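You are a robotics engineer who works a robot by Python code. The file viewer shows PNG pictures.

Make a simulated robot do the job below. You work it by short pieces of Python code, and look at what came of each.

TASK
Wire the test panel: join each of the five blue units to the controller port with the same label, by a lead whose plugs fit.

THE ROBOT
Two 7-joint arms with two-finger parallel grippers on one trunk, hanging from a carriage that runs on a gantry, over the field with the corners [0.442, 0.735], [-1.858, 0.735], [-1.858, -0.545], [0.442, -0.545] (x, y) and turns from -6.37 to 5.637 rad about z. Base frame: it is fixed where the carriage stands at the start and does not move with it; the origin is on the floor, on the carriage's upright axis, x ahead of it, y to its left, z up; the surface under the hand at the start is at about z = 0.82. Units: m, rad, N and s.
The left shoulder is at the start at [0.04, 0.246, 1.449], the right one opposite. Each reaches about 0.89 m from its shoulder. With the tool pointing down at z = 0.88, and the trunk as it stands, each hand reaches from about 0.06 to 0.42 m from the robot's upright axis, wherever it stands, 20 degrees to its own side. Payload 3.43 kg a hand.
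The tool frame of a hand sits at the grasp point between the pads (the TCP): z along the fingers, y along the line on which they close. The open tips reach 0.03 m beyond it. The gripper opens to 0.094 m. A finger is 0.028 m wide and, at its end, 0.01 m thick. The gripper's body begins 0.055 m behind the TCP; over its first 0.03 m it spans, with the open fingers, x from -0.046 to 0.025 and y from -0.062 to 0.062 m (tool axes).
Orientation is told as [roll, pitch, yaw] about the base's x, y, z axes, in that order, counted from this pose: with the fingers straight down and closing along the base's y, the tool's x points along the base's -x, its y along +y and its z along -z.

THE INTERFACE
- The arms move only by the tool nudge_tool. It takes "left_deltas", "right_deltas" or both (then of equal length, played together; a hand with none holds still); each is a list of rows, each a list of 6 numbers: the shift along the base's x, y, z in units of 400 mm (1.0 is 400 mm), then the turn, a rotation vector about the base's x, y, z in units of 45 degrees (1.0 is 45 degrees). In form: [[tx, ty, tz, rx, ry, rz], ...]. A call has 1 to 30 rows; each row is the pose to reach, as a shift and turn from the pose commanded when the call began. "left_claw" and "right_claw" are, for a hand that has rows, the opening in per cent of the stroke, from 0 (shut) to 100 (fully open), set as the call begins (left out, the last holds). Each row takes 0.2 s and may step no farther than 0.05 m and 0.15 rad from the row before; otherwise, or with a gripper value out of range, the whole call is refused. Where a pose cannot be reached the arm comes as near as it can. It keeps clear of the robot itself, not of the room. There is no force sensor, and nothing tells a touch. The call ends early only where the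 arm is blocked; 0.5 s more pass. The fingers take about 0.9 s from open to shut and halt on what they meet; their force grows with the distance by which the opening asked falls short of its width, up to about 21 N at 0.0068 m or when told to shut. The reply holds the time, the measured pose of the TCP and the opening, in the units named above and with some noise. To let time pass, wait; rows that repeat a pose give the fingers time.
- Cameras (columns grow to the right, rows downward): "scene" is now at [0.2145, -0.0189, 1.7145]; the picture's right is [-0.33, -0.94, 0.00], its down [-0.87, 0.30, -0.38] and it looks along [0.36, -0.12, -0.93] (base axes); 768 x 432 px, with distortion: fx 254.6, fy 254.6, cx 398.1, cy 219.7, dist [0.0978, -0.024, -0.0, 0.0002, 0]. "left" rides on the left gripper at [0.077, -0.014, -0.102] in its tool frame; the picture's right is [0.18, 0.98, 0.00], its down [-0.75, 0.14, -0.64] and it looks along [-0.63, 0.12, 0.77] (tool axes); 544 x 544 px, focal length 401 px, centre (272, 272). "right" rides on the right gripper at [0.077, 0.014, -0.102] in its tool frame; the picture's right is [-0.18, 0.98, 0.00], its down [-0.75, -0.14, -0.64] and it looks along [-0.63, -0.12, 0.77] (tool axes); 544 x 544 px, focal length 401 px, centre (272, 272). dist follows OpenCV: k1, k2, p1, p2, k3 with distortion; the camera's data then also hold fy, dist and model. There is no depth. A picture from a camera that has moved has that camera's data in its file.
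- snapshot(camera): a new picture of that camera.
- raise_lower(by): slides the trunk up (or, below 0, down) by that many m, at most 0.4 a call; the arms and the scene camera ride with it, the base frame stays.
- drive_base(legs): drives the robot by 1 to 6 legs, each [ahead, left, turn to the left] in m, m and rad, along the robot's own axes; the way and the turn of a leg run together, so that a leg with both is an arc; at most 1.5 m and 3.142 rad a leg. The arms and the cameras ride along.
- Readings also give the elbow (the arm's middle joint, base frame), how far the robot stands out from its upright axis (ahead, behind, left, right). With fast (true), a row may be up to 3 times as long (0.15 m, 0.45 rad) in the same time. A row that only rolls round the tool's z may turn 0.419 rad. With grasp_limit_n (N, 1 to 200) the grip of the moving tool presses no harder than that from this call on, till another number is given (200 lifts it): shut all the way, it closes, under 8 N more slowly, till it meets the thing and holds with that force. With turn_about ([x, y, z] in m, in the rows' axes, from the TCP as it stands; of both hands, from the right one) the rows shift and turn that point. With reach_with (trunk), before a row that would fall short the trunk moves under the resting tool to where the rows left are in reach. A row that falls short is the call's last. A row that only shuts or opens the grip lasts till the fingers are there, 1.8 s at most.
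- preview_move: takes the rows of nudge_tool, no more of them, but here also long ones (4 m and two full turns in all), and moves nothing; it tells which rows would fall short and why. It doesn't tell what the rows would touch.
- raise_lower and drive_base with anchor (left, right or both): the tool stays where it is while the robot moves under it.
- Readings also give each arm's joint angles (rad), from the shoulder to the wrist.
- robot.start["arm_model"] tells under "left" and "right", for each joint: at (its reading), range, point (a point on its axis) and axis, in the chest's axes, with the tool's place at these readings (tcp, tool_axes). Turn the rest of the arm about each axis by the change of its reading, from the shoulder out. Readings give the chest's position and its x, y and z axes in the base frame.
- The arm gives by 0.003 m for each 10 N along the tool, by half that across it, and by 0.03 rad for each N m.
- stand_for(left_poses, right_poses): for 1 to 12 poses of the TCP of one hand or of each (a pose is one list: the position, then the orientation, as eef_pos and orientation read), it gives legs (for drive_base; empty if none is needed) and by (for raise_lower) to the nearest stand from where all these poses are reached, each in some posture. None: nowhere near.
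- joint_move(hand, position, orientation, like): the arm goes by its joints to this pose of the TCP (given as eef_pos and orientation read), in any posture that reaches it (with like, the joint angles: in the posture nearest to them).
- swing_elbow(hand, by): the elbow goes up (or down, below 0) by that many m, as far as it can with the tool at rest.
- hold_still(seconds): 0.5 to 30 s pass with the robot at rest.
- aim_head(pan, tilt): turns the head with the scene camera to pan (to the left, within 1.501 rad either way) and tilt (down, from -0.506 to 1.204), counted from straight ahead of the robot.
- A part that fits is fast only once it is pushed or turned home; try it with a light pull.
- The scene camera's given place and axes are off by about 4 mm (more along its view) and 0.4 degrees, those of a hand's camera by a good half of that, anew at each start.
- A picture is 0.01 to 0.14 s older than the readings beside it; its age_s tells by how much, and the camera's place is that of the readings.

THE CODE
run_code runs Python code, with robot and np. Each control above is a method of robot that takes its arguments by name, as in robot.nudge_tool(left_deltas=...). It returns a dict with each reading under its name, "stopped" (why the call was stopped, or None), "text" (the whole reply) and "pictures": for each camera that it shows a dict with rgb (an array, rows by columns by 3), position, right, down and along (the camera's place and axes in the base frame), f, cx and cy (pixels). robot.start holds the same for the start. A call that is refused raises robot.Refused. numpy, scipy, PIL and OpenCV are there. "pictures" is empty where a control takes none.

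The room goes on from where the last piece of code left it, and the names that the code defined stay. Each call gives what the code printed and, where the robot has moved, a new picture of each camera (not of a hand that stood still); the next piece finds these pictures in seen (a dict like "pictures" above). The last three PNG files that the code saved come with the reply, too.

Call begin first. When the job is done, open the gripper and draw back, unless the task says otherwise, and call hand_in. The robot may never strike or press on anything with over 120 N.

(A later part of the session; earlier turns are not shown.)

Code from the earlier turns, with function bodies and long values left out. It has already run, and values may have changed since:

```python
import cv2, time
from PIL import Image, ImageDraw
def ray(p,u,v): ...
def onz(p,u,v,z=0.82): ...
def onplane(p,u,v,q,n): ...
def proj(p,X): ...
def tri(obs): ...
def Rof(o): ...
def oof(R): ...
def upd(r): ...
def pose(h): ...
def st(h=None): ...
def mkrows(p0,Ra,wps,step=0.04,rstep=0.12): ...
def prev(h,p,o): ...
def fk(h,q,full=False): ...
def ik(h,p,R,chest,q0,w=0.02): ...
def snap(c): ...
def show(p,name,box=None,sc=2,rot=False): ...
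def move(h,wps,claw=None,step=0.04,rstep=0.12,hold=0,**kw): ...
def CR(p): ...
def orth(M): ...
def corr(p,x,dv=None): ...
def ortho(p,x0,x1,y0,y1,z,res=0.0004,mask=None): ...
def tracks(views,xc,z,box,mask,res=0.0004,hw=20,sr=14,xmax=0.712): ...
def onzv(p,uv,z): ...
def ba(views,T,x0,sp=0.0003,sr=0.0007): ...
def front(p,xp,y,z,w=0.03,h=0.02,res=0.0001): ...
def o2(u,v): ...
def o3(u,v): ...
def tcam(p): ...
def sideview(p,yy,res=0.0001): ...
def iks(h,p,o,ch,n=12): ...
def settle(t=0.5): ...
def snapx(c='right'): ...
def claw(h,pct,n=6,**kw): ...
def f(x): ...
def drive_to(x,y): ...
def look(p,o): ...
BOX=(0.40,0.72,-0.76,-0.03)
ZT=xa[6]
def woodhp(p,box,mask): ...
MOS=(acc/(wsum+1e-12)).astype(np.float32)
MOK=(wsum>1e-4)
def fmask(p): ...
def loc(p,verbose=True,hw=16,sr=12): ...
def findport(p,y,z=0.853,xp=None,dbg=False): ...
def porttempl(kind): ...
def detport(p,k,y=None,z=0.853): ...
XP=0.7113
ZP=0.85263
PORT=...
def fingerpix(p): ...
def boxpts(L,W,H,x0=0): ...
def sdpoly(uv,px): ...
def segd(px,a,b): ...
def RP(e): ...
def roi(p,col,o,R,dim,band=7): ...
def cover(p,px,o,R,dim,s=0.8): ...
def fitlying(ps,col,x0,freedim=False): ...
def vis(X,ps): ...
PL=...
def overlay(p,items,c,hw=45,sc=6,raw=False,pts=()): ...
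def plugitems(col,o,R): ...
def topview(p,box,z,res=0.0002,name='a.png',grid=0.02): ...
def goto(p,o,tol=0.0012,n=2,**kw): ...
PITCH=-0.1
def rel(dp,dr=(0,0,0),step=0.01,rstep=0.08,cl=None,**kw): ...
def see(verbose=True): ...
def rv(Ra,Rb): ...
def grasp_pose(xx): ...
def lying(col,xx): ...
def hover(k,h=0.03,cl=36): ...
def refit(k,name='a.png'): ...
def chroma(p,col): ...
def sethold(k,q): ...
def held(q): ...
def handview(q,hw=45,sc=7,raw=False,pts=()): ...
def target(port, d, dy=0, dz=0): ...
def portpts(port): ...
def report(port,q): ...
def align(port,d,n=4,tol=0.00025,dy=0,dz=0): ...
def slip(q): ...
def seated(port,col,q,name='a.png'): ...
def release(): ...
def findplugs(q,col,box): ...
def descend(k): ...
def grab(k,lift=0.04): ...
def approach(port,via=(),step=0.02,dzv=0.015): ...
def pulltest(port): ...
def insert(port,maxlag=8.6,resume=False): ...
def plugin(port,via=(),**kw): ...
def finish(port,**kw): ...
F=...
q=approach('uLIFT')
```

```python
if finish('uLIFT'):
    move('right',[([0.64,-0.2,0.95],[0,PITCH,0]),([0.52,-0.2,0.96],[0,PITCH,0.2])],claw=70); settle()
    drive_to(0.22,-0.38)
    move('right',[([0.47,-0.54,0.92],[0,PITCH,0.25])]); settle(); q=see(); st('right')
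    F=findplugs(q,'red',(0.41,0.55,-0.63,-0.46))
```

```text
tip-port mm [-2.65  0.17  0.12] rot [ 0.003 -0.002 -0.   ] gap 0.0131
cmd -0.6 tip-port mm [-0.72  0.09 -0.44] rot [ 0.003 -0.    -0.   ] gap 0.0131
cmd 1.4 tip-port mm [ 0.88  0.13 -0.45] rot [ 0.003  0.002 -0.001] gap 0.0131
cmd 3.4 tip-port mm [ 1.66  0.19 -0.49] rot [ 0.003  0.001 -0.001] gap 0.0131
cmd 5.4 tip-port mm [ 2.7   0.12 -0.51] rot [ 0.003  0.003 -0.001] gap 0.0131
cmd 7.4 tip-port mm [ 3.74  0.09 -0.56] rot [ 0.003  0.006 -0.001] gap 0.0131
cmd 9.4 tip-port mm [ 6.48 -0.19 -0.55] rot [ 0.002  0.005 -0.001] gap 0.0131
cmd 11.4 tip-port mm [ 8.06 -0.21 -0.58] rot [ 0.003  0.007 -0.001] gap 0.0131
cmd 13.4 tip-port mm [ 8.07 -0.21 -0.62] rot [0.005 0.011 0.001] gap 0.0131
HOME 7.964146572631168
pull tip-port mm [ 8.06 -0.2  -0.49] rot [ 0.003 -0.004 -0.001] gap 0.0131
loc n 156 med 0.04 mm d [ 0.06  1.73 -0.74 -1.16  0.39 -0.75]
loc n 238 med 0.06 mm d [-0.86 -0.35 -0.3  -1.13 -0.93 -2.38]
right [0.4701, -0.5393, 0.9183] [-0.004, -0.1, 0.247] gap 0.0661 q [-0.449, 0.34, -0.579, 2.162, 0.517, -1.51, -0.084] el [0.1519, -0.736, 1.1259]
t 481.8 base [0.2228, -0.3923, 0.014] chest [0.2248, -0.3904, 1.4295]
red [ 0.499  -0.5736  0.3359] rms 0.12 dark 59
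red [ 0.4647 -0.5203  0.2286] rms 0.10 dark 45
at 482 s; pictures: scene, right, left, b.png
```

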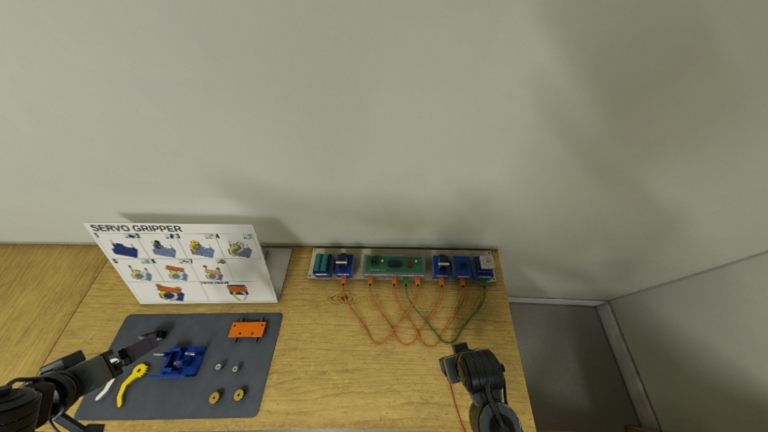

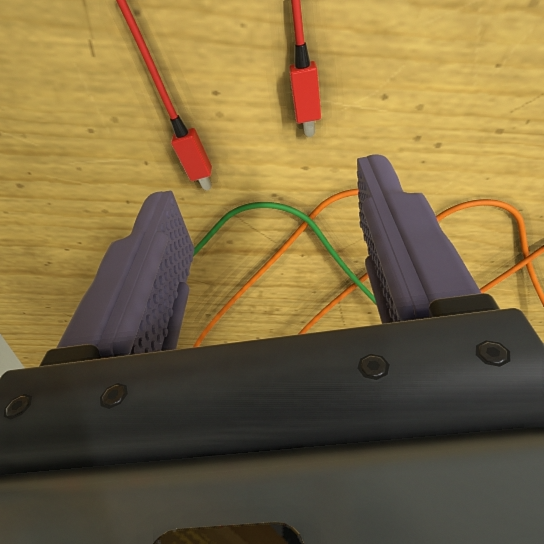

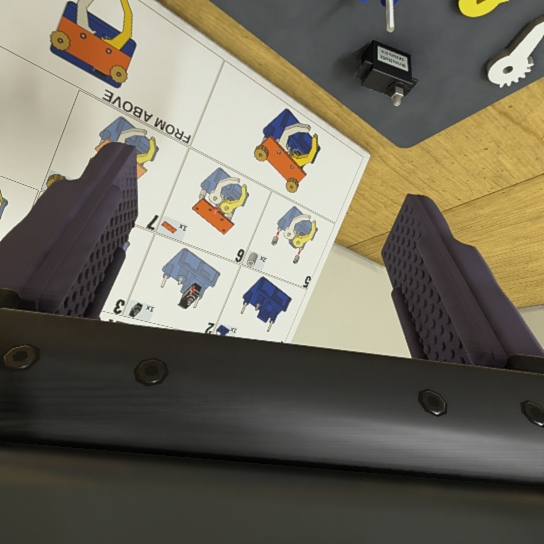

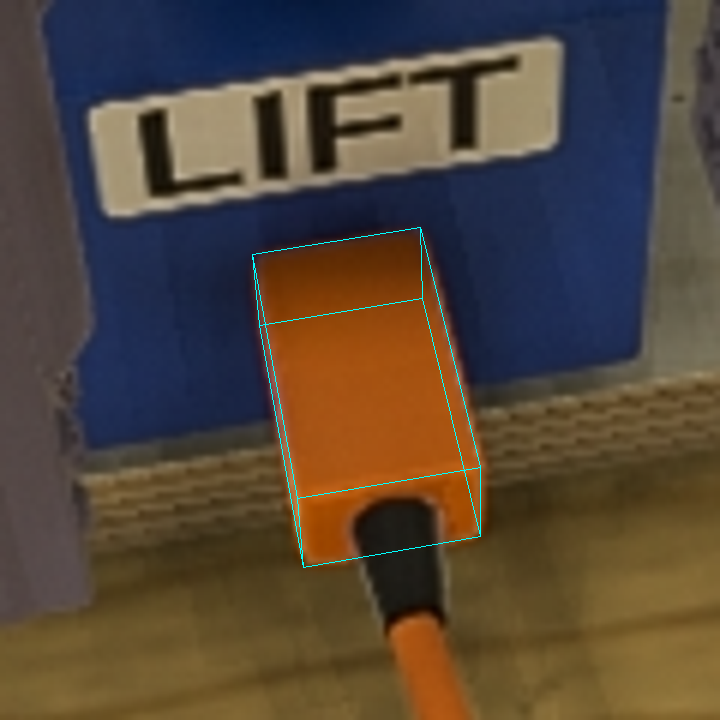

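```python
def extend(q):
    global MOS,MOK
    g,m,xs,ys,_=woodhp(q,BOX,fmask(q))
    d2=(xs[:,None]-q['position'][0])**2+(ys[None]-q['position'][1])**2+(ZT-q['position'][2])**2
    new=(cv2.erode(m,np.ones((9,9),np.uint8))>0)&(~MOK)&(d2<0.3**2); MOS[new]=g[new]; MOK=MOK|new
extend(q)
PL['R2']=('red',F[0][0]); PL['R1']=('red',F[1][0]); q=hover('R1',cl=32); extend(q); q=descend('R1'); q=grab('R1',lift=0.05)
```

```text
loc n 198 med 0.06 mm d [ 0.4   0.26 -0.13  0.69 -0.73 -0.23]
R1 fit [ 0.4646 -0.5204  0.2256] moved [-0.0002 -0.0001 -0.003 ] rms 0.112 to go [ -0.7778   0.6862 -30.5451] [-0.0045  0.0009 -0.0061]
loc n 160 med 0.06 mm d [ 0.21  0.41  0.76  1.53 -1.25  0.52]
loc n 139 med 0.05 mm d [-0.76  0.84 -0.2  -0.09  0.41 -0.12]
grasp err [-0.5368  0.0573  0.3716] [ 0.0047  0.0003 -0.0034]
plug moved [ 0.0001 -0.0001 -0.0053]
loc n 165 med 0.04 mm d [-0.73  0.9  -0.14 -0.27  0.49 -0.28]
in hand [-17.7075  -0.233   28.5962]
loc n 321 med 0.06 mm d [ 0.97  0.48 -0.47 -1.76  1.26  0.56]
gap 0.0108 slip (np.float64(-0.11), np.float64(0.0), 0.98)
at 491 s; pictures: scene, right, a.png, b.png
```

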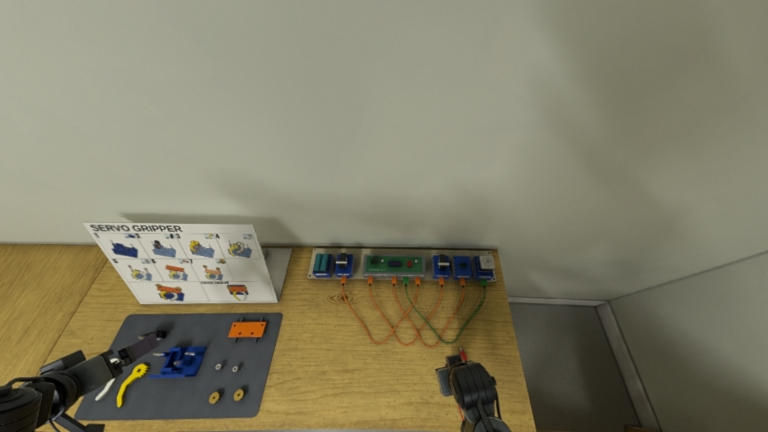

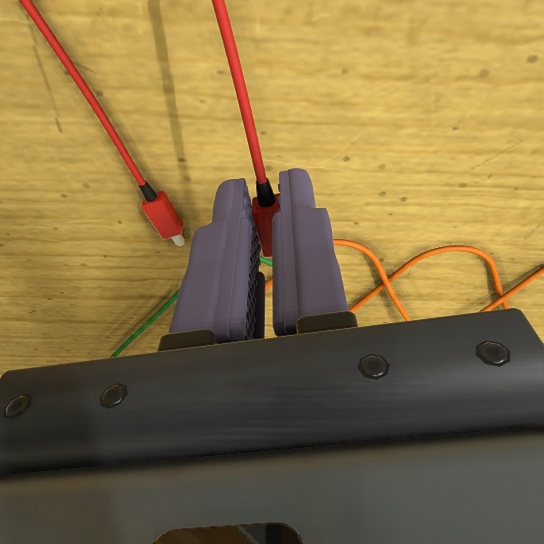

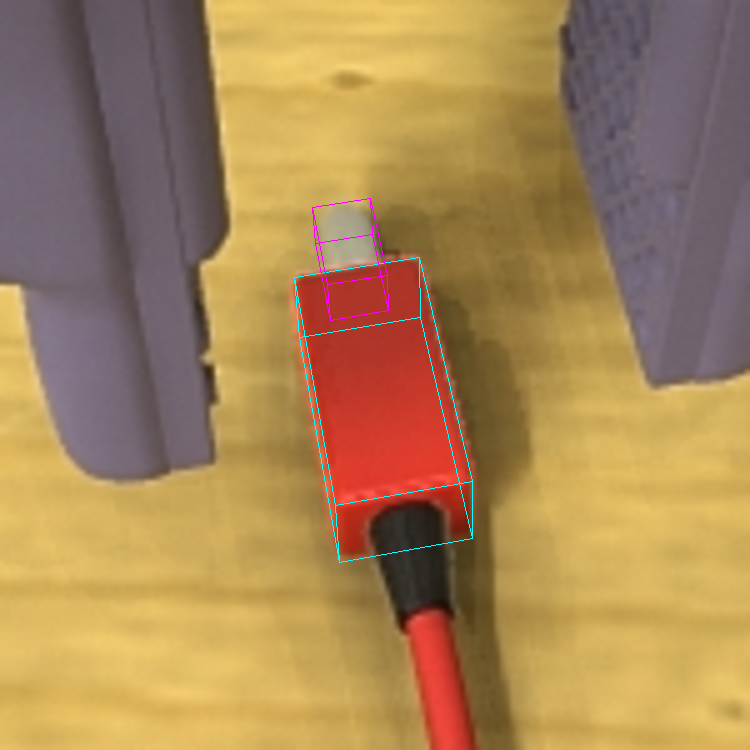

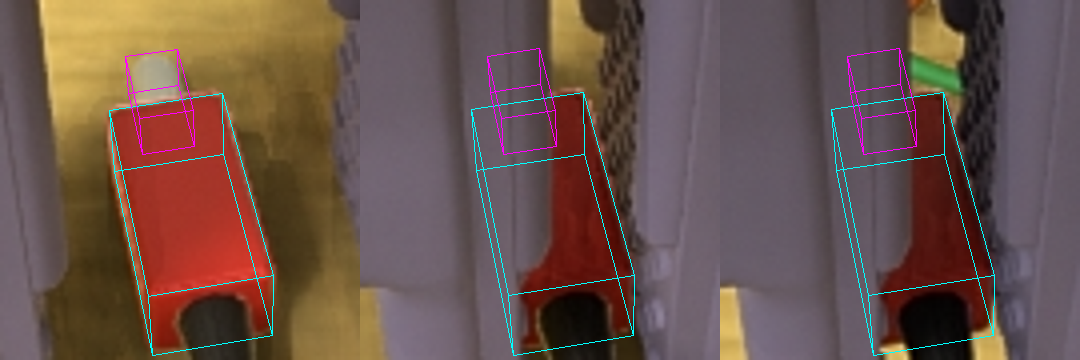

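```python
upd(robot.aim_head(pan=0,tilt=1.2))
move('right',[([0.47,-0.50,0.92],[0,PITCH,0.6])],step=0.02); settle()
drive_to(0.22,-0.20); show(snapx('scene'),'a.png',(330,190,630,420),3)
drive_to(0.22,-0.03); show(snapx('scene'),'b.png',(380,190,680,420),3); st('right')
```

```text
right [0.4613, -0.1368, 0.9218] [0.002, -0.095, 0.603] gap 0.0108 q [-0.398, 0.307, -0.628, 2.136, 0.365, -1.541, -0.26] el [0.159, -0.3584, 1.1148]
t 498.7 base [0.2158, -0.0324, 0.017] chest [0.2144, -0.0274, 1.4307]
at 499 s; pictures: scene, right, left, a.png, b.png
```

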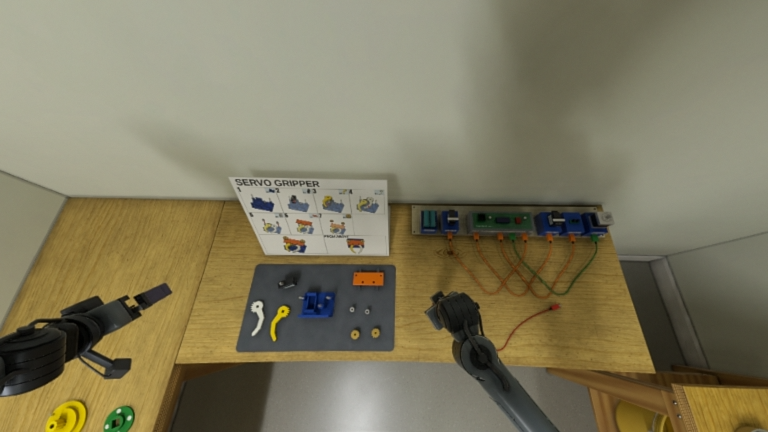

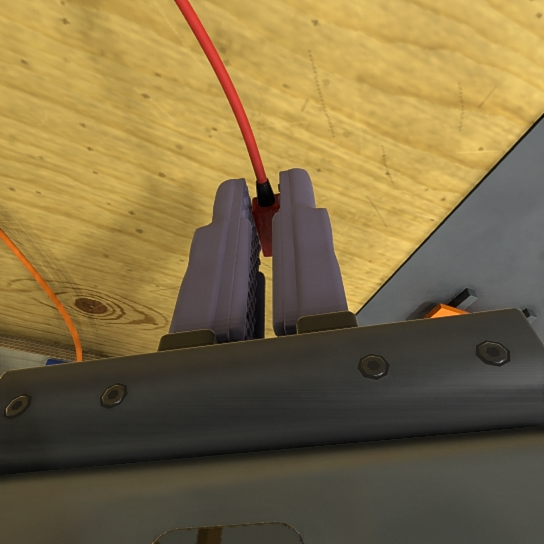

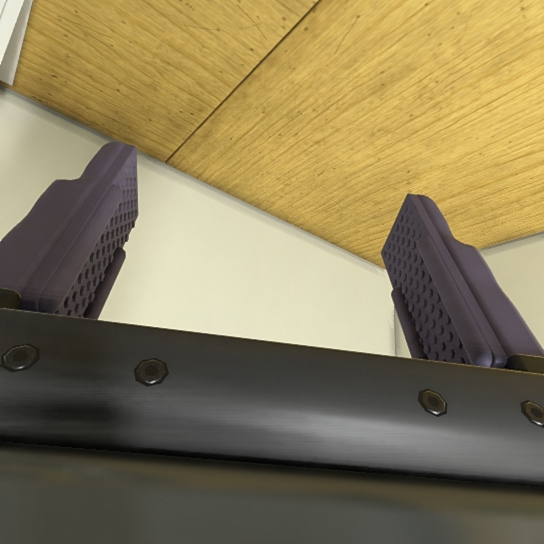

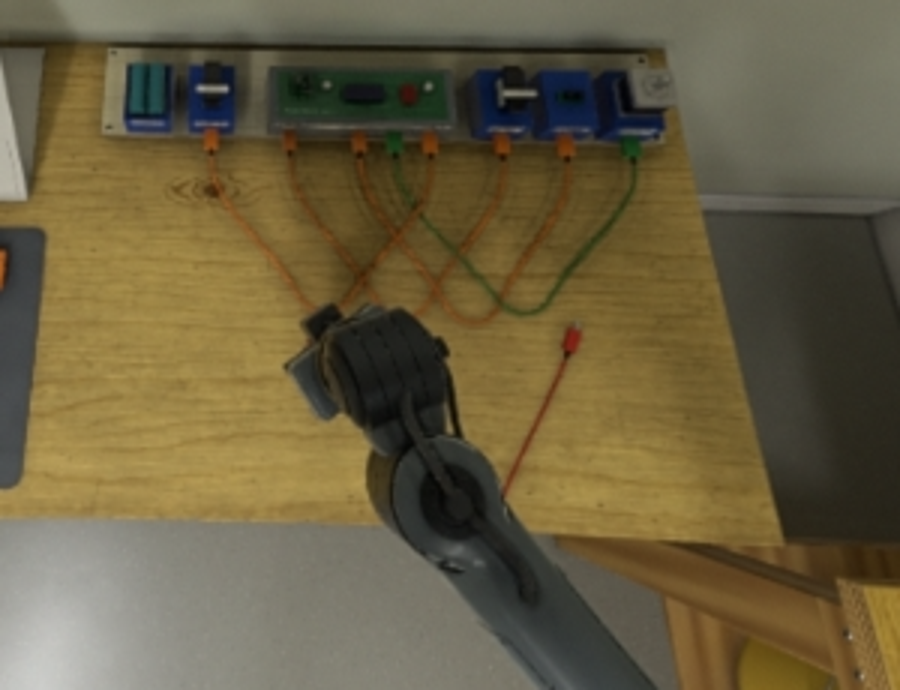

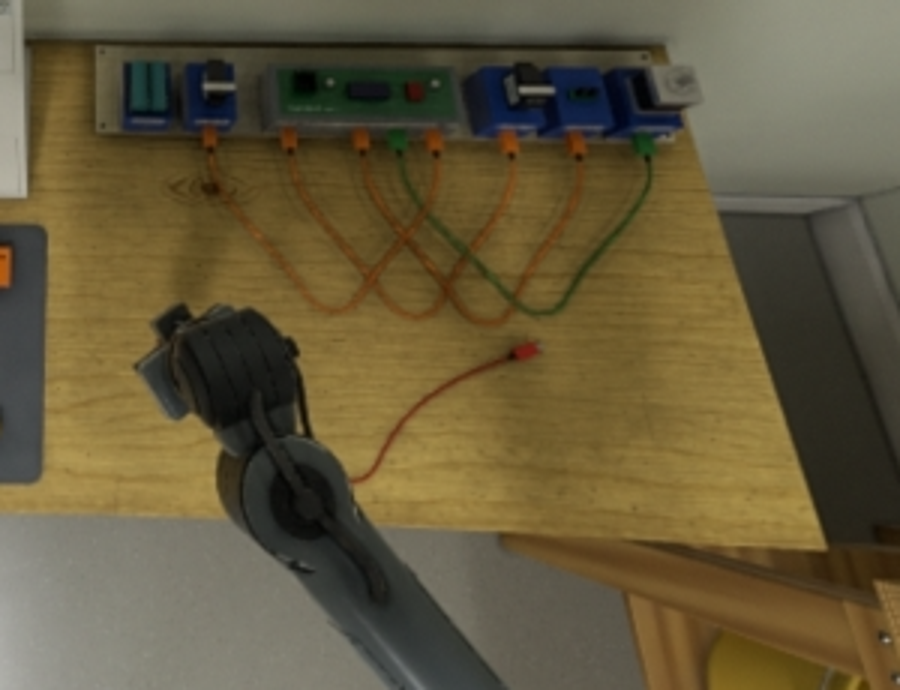

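```python
move('right',[([0.43,-0.075,0.91],[0,PITCH,0.7])],step=0.015); settle(); st('right')
move('right',[([0.52,-0.12,0.92],[0,PITCH,0.3])],step=0.02); settle()
drive_to(0.27,0.0); st('right')
q=approach('uPOWER',via=[([0.63,-0.1225,0.91],[0,PITCH,0.05])]); st('right')
show(snapx('scene'),'b.png',(380,190,680,420),3)
```

```text
right [0.4301, -0.074, 0.9079] [-0.002, -0.102, 0.697] gap 0.0108 q [-0.248, 0.375, -0.934, 2.065, 0.361, -1.52, -0.058] el [0.2009, -0.3722, 1.1098]
t 500.8 base [0.2158, -0.0324, 0.017] chest [0.2144, -0.0275, 1.4307]
right [0.5765, -0.0884, 0.9213] [0.0, -0.099, 0.307] gap 0.0108 q [-0.216, 0.243, -0.667, 2.007, 0.447, -1.599, -0.031] el [0.268, -0.3045, 1.1]
t 504.7 base [0.2725, 0.0015, 0.014] chest [0.2702, 0.006, 1.4297]
loc n 138 med 0.05 mm d [-0.06  0.71 -0.1   1.58  0.85 -0.81]
tip-port mm [-9.4  -2.24 -0.39] rot [-0.001  0.002  0.002] gap 0.0108
slip (np.float64(0.0), np.float64(-0.25), 0.99)
tip-port mm [-3.51  0.26 -0.63] rot [-0.002  0.002  0.002] gap 0.0108
right [0.6785, -0.1218, 0.8789] [0.001, -0.1, 0.001] gap 0.0108 q [-0.059, 0.033, -0.414, 1.665, 0.463, -1.499, -0.031] el [0.3219, -0.2377, 1.0889]
t 508.9 base [0.2725, 0.0016, 0.014] chest [0.2702, 0.0061, 1.4297]
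at 509 s; pictures: scene, right, left, a.png, b.png
```

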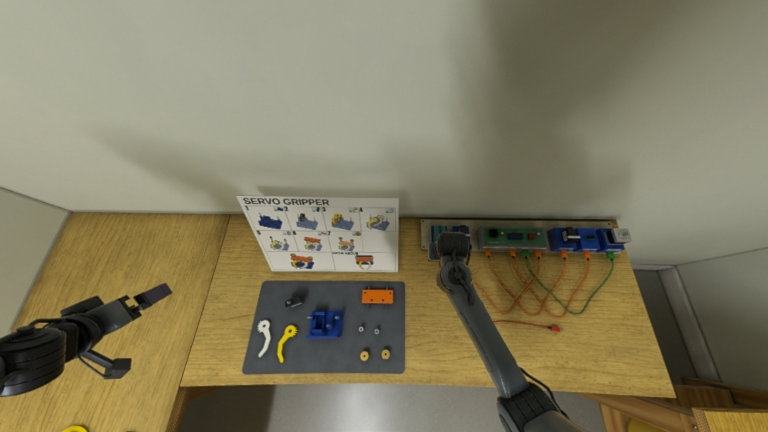

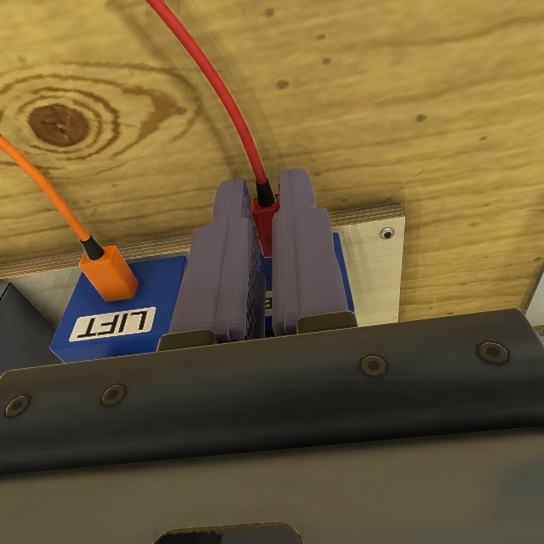

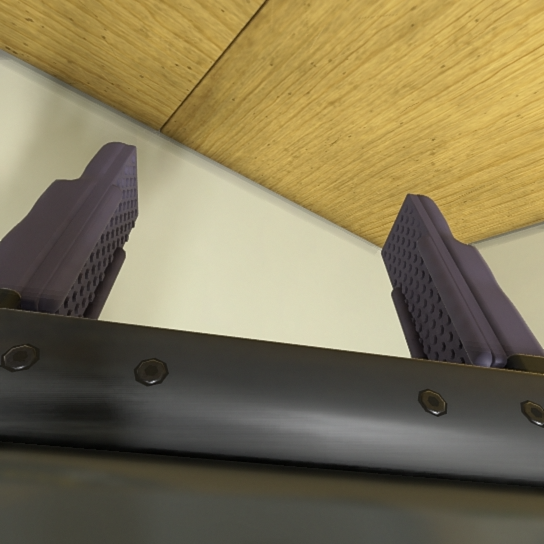

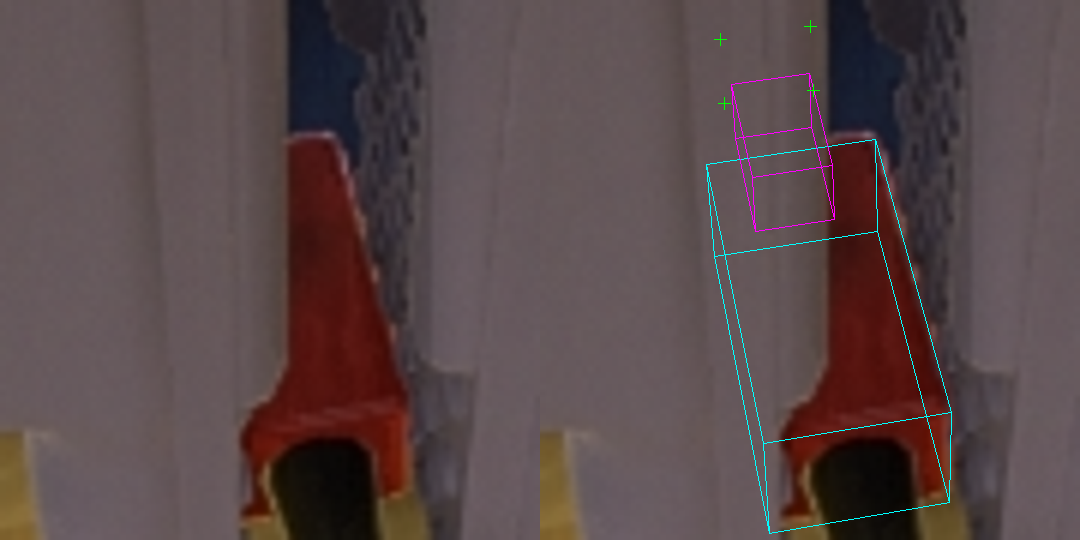

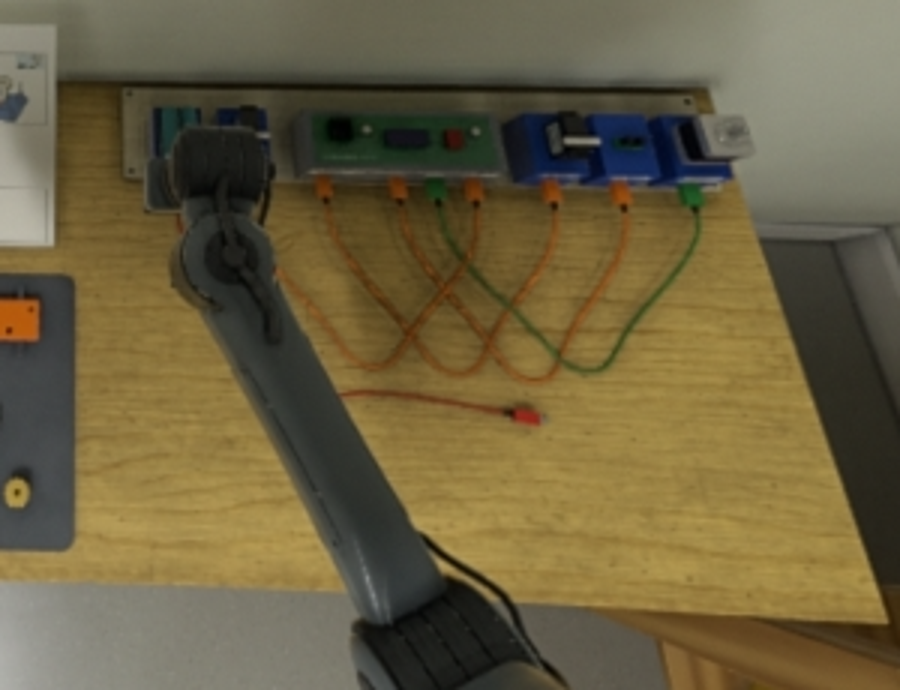

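```python
print(finish('uPOWER'))
```

```text
tip-port mm [-3.51  0.26 -0.63] rot [-0.002  0.002  0.002] gap 0.0108
cmd -1.5 tip-port mm [-1.43  0.3  -0.69] rot [-0.002  0.002  0.002] gap 0.0108
cmd 0.5 tip-port mm [ 0.44  0.06 -0.77] rot [-0.003  0.003  0.001] gap 0.0108
cmd 2.5 tip-port mm [ 1.14  0.08 -0.75] rot [-0.004  0.007 -0.   ] gap 0.0108
cmd 4.5 tip-port mm [ 2.01  0.06 -0.82] rot [-0.004  0.006 -0.001] gap 0.0108
cmd 6.5 tip-port mm [ 3.42  0.04 -0.76] rot [-0.004  0.008 -0.001] gap 0.0108
cmd 8.5 tip-port mm [ 4.6   0.07 -0.83] rot [-0.005  0.012 -0.001] gap 0.0108
cmd 10.5 tip-port mm [ 7.17  0.04 -0.81] rot [-0.003  0.01   0.002] gap 0.0108
cmd 12.5 tip-port mm [ 8.84  0.02 -0.79] rot [-0.003  0.01   0.002] gap 0.0108
cmd 14.5 tip-port mm [ 8.84  0.02 -0.8 ] rot [-0.003  0.014  0.002] gap 0.0108
HOME 8.731322176290856
pull tip-port mm [ 8.87  0.02 -0.76] rot [-0.004  0.    -0.   ] gap 0.0108
loc n 134 med 0.04 mm d [ 0.81 -0.03  0.12  0.51 -0.47 -0.22]
True
at 527 s; pictures: scene, right, b.png
```

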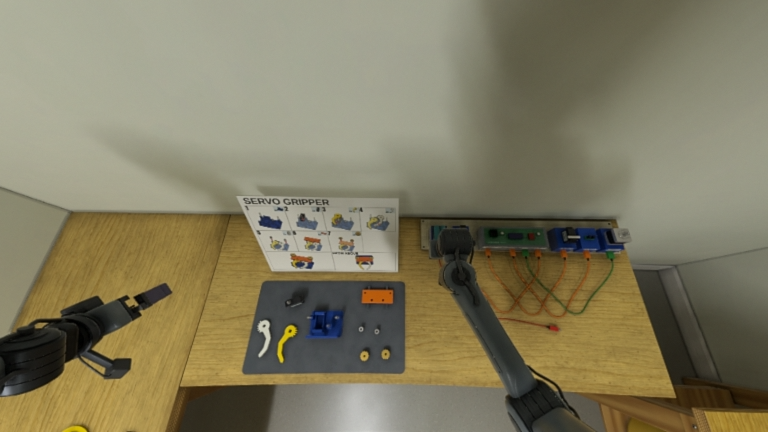

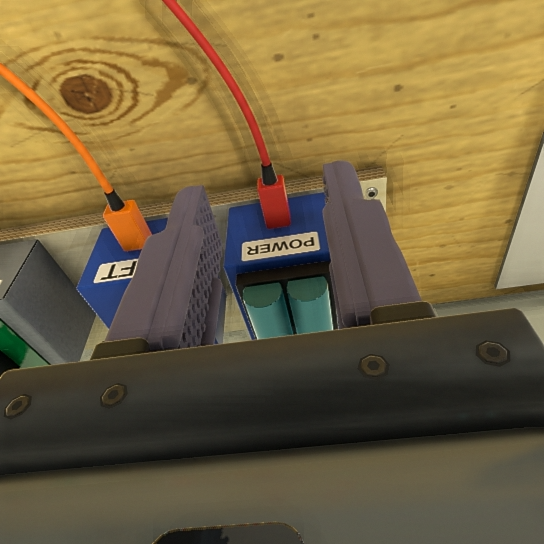

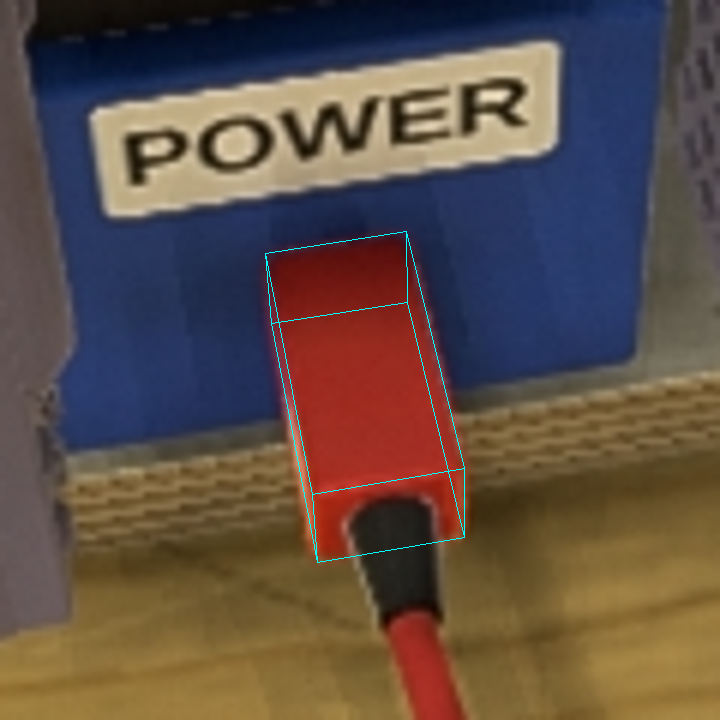

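```python
sc=snapx('scene'); print(onz(sc,553,328,0.825),onz(sc,540,326,0.823))
move('right',[([0.63,-0.13,0.95],[0,PITCH,0]),([0.52,-0.17,0.96],[0,PITCH,-0.5])],claw=70); settle()
drive_to(0.22,-0.28)
print(prev('right',[0.46,-0.45,0.92],[0,PITCH,-1.7]))
move('right',[([0.46,-0.45,0.92],[0,PITCH,-1.7])]); settle(); q=see(); st('right'); extend(q)
F=findplugs(q,'red',(0.40,0.52,-0.54,-0.38))
```

```text
[ 0.481  -0.4595  0.825 ] [ 0.4847 -0.4237  0.823 ]
every row is in reach
loc n 184 med 0.05 mm d [ 0.81 -0.51  1.11 -0.69 -0.08 -0.72]
right [0.4592, -0.451, 0.9197] [0.002, -0.101, -1.698] gap 0.0659 q [-0.169, 0.546, -0.915, 2.114, 0.979, -1.737, 1.744] el [0.2345, -0.6762, 1.1291]
t 535.9 base [0.2193, -0.2724, 0.019] chest [0.2184, -0.2761, 1.4295]
red [ 0.4727 -0.4707 -1.7602] rms 0.10 dark 40
at 536 s; pictures: scene, right, left
```

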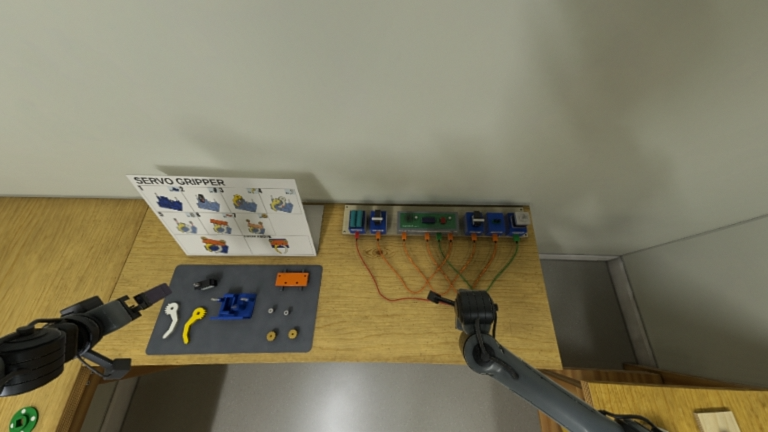

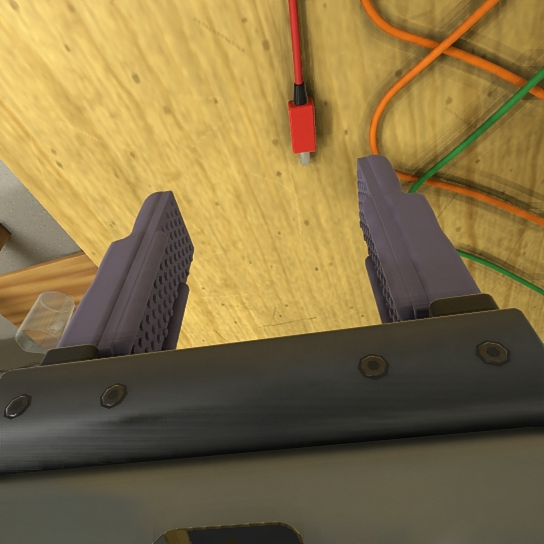

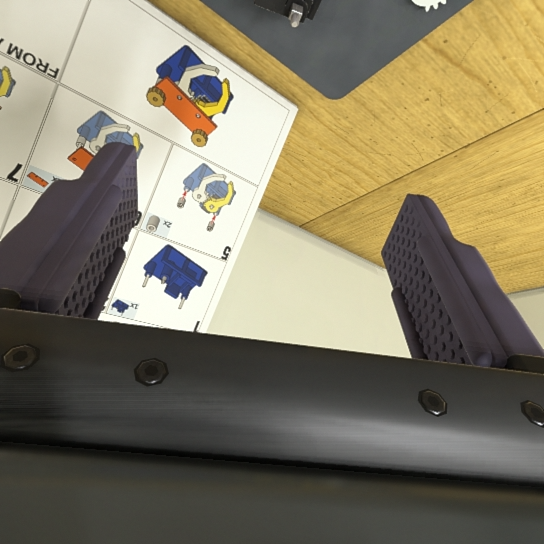

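```python
PL['R2']=('red',F[0][0]); q=hover('R2',cl=28); extend(q); q=descend('R2'); q=grab('R2',lift=0.06); st('right')
```

```text
loc n 96 med 0.06 mm d [ 0.23  0.08 -0.07 -0.14 -0.38 -0.72]
R2 fit [ 0.4724 -0.4707 -1.7672] moved [-0.0002  0.0001 -0.007 ] rms 0.120 to go [  0.0668  -0.4767 -30.1405] [-0.001   0.0026 -0.0066]
loc n 79 med 0.06 mm d [-0.16 -0.52  0.8  -0.52 -0.96  0.06]
loc n 70 med 0.05 mm d [ 0.65 -0.64  0.24 -0.76  0.89 -1.05]
grasp err [-0.5388 -0.4363  0.0115] [ 0.0015  0.0007 -0.0016]
plug moved [0.     0.0002 0.0053]
loc n 75 med 0.06 mm d [ 0.67 -0.78  0.38 -0.27  0.67 -1.14]
in hand [-16.7169   0.4349  28.1179]
loc n 160 med 0.05 mm d [-0.22 -0.44  0.44  0.59  1.14 -1.3 ]
gap 0.0108 slip (np.float64(-0.11), np.float64(0.25), 0.97)
right [0.4772, -0.4503, 0.9126] [-0.002, -0.099, -1.769] gap 0.0108 q [-0.138, 0.494, -0.887, 2.044, 1.051, -1.751, 1.696] el [0.243, -0.6597, 1.1195]
t 545.3 base [0.2193, -0.2724, 0.019] chest [0.2184, -0.2761, 1.4297]
at 545 s; pictures: scene, right, a.png, b.png
```

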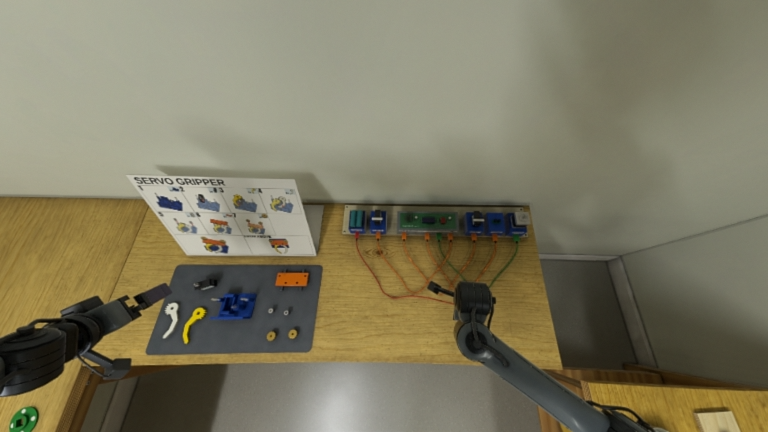

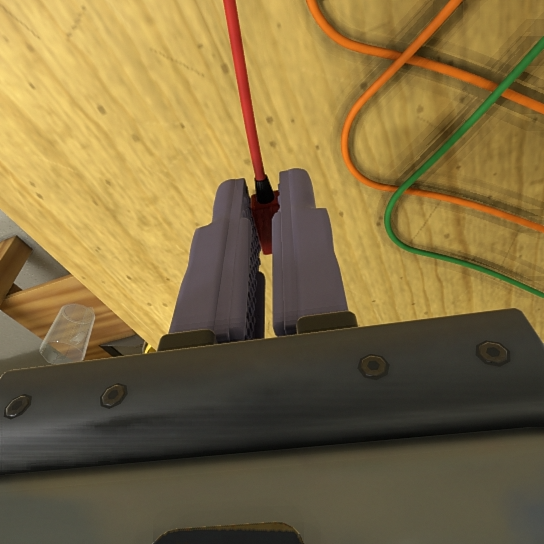

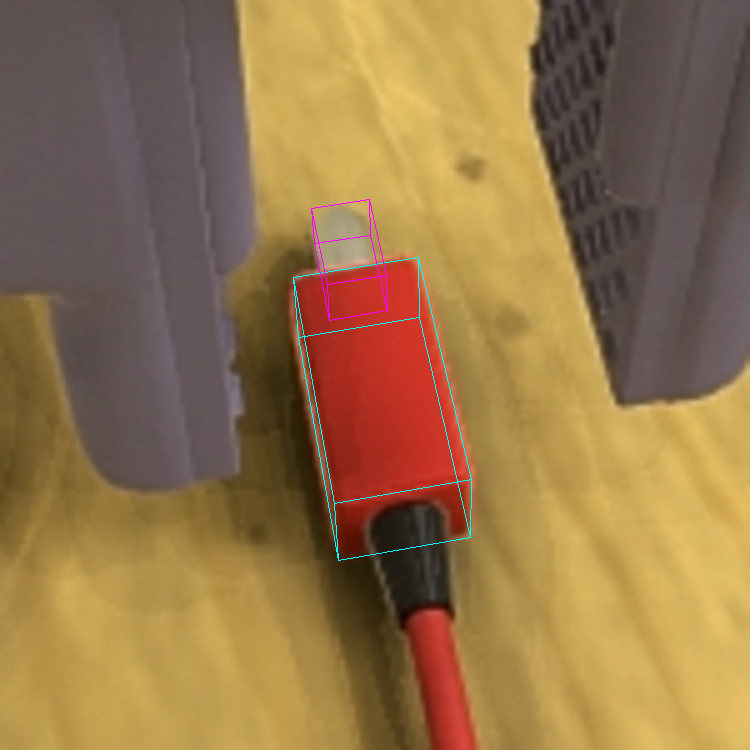

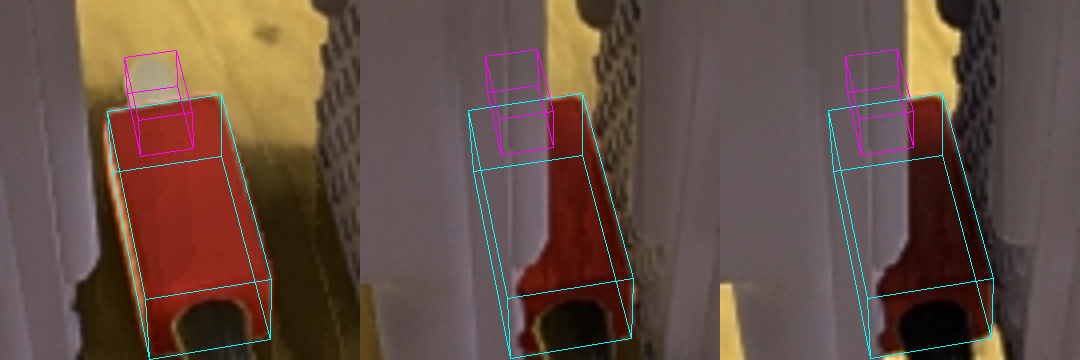

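```python
move('right',[([0.52,-0.43,0.945],[0,PITCH,-1.3]),([0.58,-0.39,0.95],[0,PITCH,-0.7])],step=0.02,rstep=0.08); settle()
drive_to(0.26,-0.21); st('right')
OFFY,OFFZ=0.1,-0.55
q=approach('cPOWER',via=[([0.66,-0.3254,0.925],[0,PITCH,0])]); st('right')
```

```text
right [0.621, -0.3277, 0.9486] [-0.003, -0.099, -0.698] gap 0.0108 q [0.019, 0.288, -0.752, 1.929, 0.637, -1.778, 0.862] el [0.3364, -0.5329, 1.0989]
t 550.8 base [0.2597, -0.2152, 0.026] chest [0.2596, -0.2141, 1.4291]
loc n 104 med 0.06 mm d [ 0.07 -0.    0.07  0.31  0.18 -1.33]
tip-port mm [-8.79 -1.93 -0.57] rot [-0.    -0.002  0.004] gap 0.0108
slip (np.float64(-0.11), np.float64(0.25), 0.98)
tip-port mm [-2.8   0.52 -1.66] rot [-0.    -0.001  0.003] gap 0.0108
tip-port mm [-2.91 -0.43  0.32] rot [-0.    -0.001  0.004] gap 0.0108
tip-port mm [-1.91  0.59  0.23] rot [-0.    -0.002  0.003] gap 0.0108
tip-port mm [-3.91  0.56 -0.81] rot [-0.001 -0.001  0.003] gap 0.0108
right [0.6798, -0.3246, 0.8776] [-0.003, -0.1, 0.005] gap 0.0108 q [-0.019, 0.035, -0.428, 1.625, 0.3, -1.501, 0.145] el [0.3265, -0.456, 1.0899]
t 558.1 base [0.2598, -0.2151, 0.026] chest [0.2597, -0.214, 1.4291]
at 558 s; pictures: scene, right, left, a.png
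```

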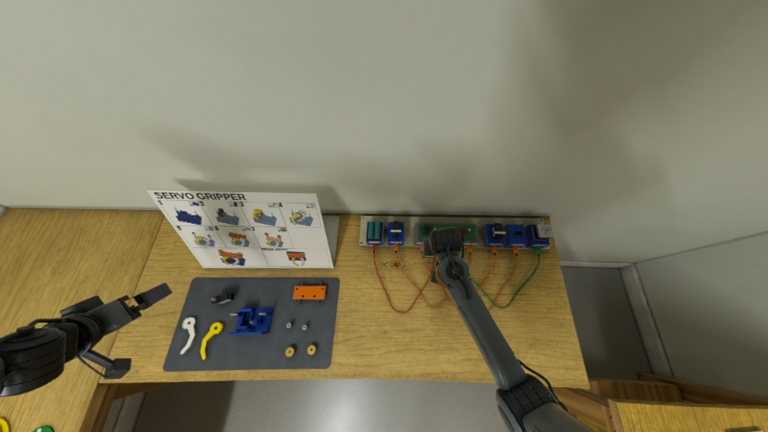

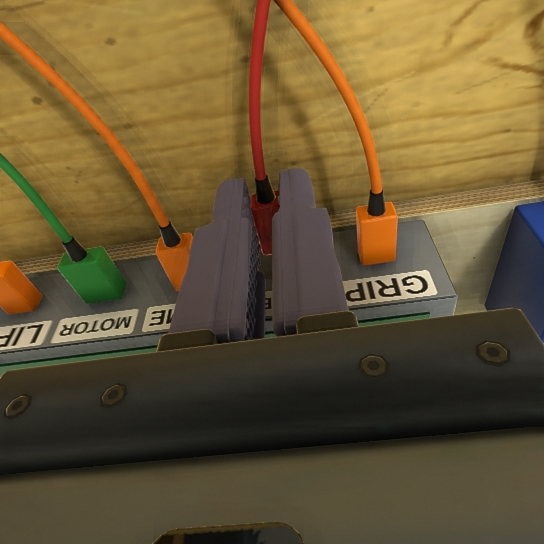

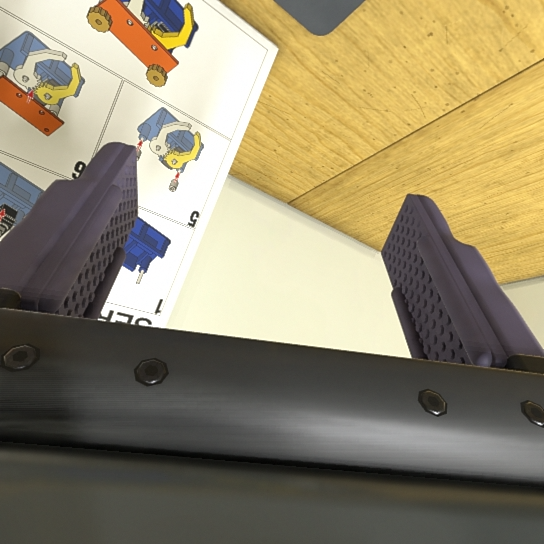

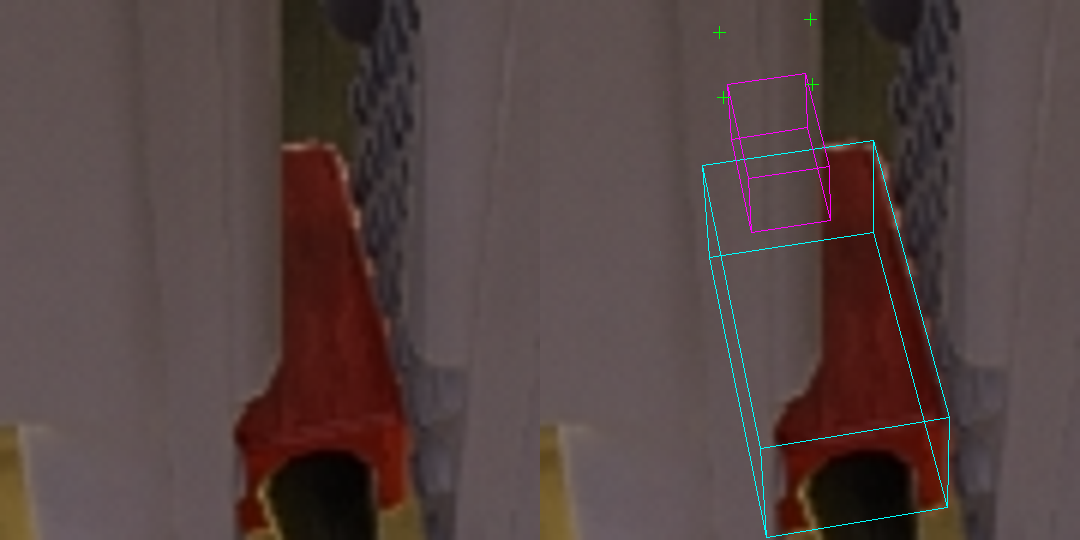

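```python
OFFY,OFFZ=0.1,-0.3
print(finish('cPOWER'))
```

```text
tip-port mm [-3.91  0.56 -0.81] rot [-0.001 -0.001  0.003] gap 0.0108
cmd -1.9 tip-port mm [-1.45 -0.04 -1.03] rot [-0.001 -0.001  0.003] gap 0.0108
cmd -0.9 tip-port mm [-0.47 -0.02 -1.04] rot [-0.    -0.002  0.003] gap 0.0108
cmd 0.1 tip-port mm [ 0.21  0.06 -0.31] rot [-0.     0.     0.003] gap 0.0108
cmd 2.1 tip-port mm [ 1.42  0.07 -0.34] rot [-0.001  0.001  0.003] gap 0.0108
cmd 4.1 tip-port mm [ 2.48  0.05 -0.27] rot [-0.001  0.005  0.003] gap 0.0108
cmd 6.1 tip-port mm [ 3.83  0.05 -0.33] rot [-0.001  0.006  0.003] gap 0.0108
cmd 8.1 tip-port mm [ 4.5   0.06 -0.38] rot [-0.001  0.007  0.003] gap 0.0108
cmd 10.1 tip-port mm [ 5.33  0.04 -0.33] rot [-0.001  0.009  0.003] gap 0.0108
cmd 12.1 tip-port mm [ 8.4   0.08 -0.38] rot [-0.002  0.007  0.003] gap 0.0108
cmd 14.1 tip-port mm [ 9.27  0.09 -0.43] rot [-0.002  0.01   0.002] gap 0.0108
cmd 16.1 tip-port mm [ 9.27  0.09 -0.44] rot [-0.003  0.011  0.003] gap 0.0108
HOME 9.157122891544189
pull tip-port mm [ 9.28  0.05 -0.36] rot [-0.    -0.003  0.003] gap 0.0108
loc n 112 med 0.07 mm d [ 0.68  0.17  0.12 -1.31  0.12  0.01]
True
at 578 s; pictures: scene, right, b.png
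```

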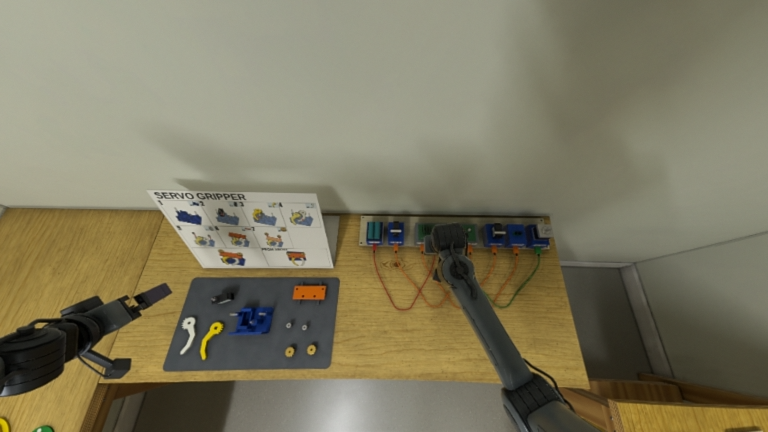

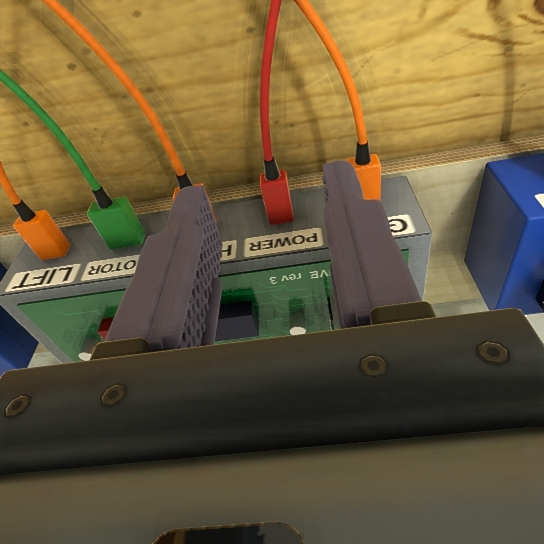

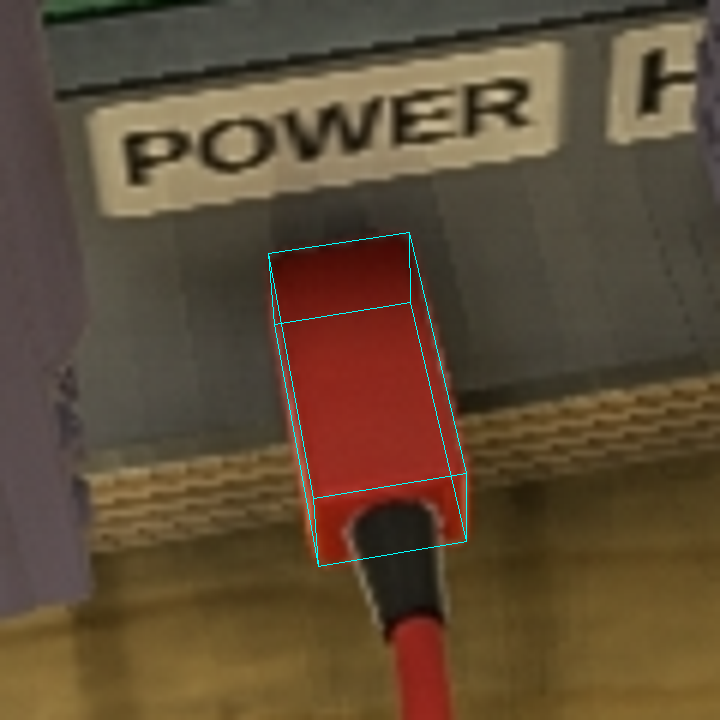

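```python
COL={k:('red' if 'POWER' in k else 'green' if 'MOTOR' in k else 'orange') for k in PORT}
move('right',[([0.665,-0.325,0.925],[0,-0.15,0])],claw=100); settle()
tiles={}
for by,y,ks in [(-0.05,-0.158,['uPOWER','uLIFT']),(-0.21,-0.305,['cGRIP','cPOWER']),(None,-0.405,['cHOME','cMOTOR','cLIFT']),(-0.45,-0.56,['uGRIP','uHOME']),(None,-0.65,['uMOTOR'])]:
    if by is not None:
        p,R=pose('right'); move('right',[([0.64,p[1],0.95],[0,-0.15,0])]); settle(); drive_to(0.26,by)
    move('right',[([0.665,y,0.925],[0,-0.15,0])]); settle(); q=see()
    for k in ks:
        o=np.array([XP,PORT[k],ZP]); tiles[k]=overlay(q,plugitems(COL[k],o,np.eye(3))[:1],o-[0.004,0,-0.003],hw=52,sc=4)
K=list(PORT)
Image.fromarray(np.vstack([np.hstack([tiles[k] for k in K[2:5]]),np.hstack([tiles[k] for k in K[5:7]]+[tiles[K[2]]*0])])).save('a.png')
Image.fromarray(np.vstack([np.hstack([tiles[k] for k in K[:2]]+[tiles[K[2]]*0]),np.hstack([tiles[k] for k in K[7:]])])).save('b.png')
```

```text
loc n 170 med 0.04 mm d [-0.86  0.63 -0.26 -1.27  0.3  -0.26]
loc n 135 med 0.06 mm d [ 0.08 -0.35  0.33  0.32 -0.36  0.86]
loc n 135 med 0.09 mm d [-1.14  0.04 -1.16 -1.81  0.49  0.27]
loc n 161 med 0.05 mm d [ 0.01  0.22 -0.31 -0.58 -1.   -0.2 ]
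loc n 162 med 0.04 mm d [ 0.71 -0.12  0.16 -1.16  0.12 -1.4 ]
at 597 s; pictures: scene, right, left, a.png, b.png
```

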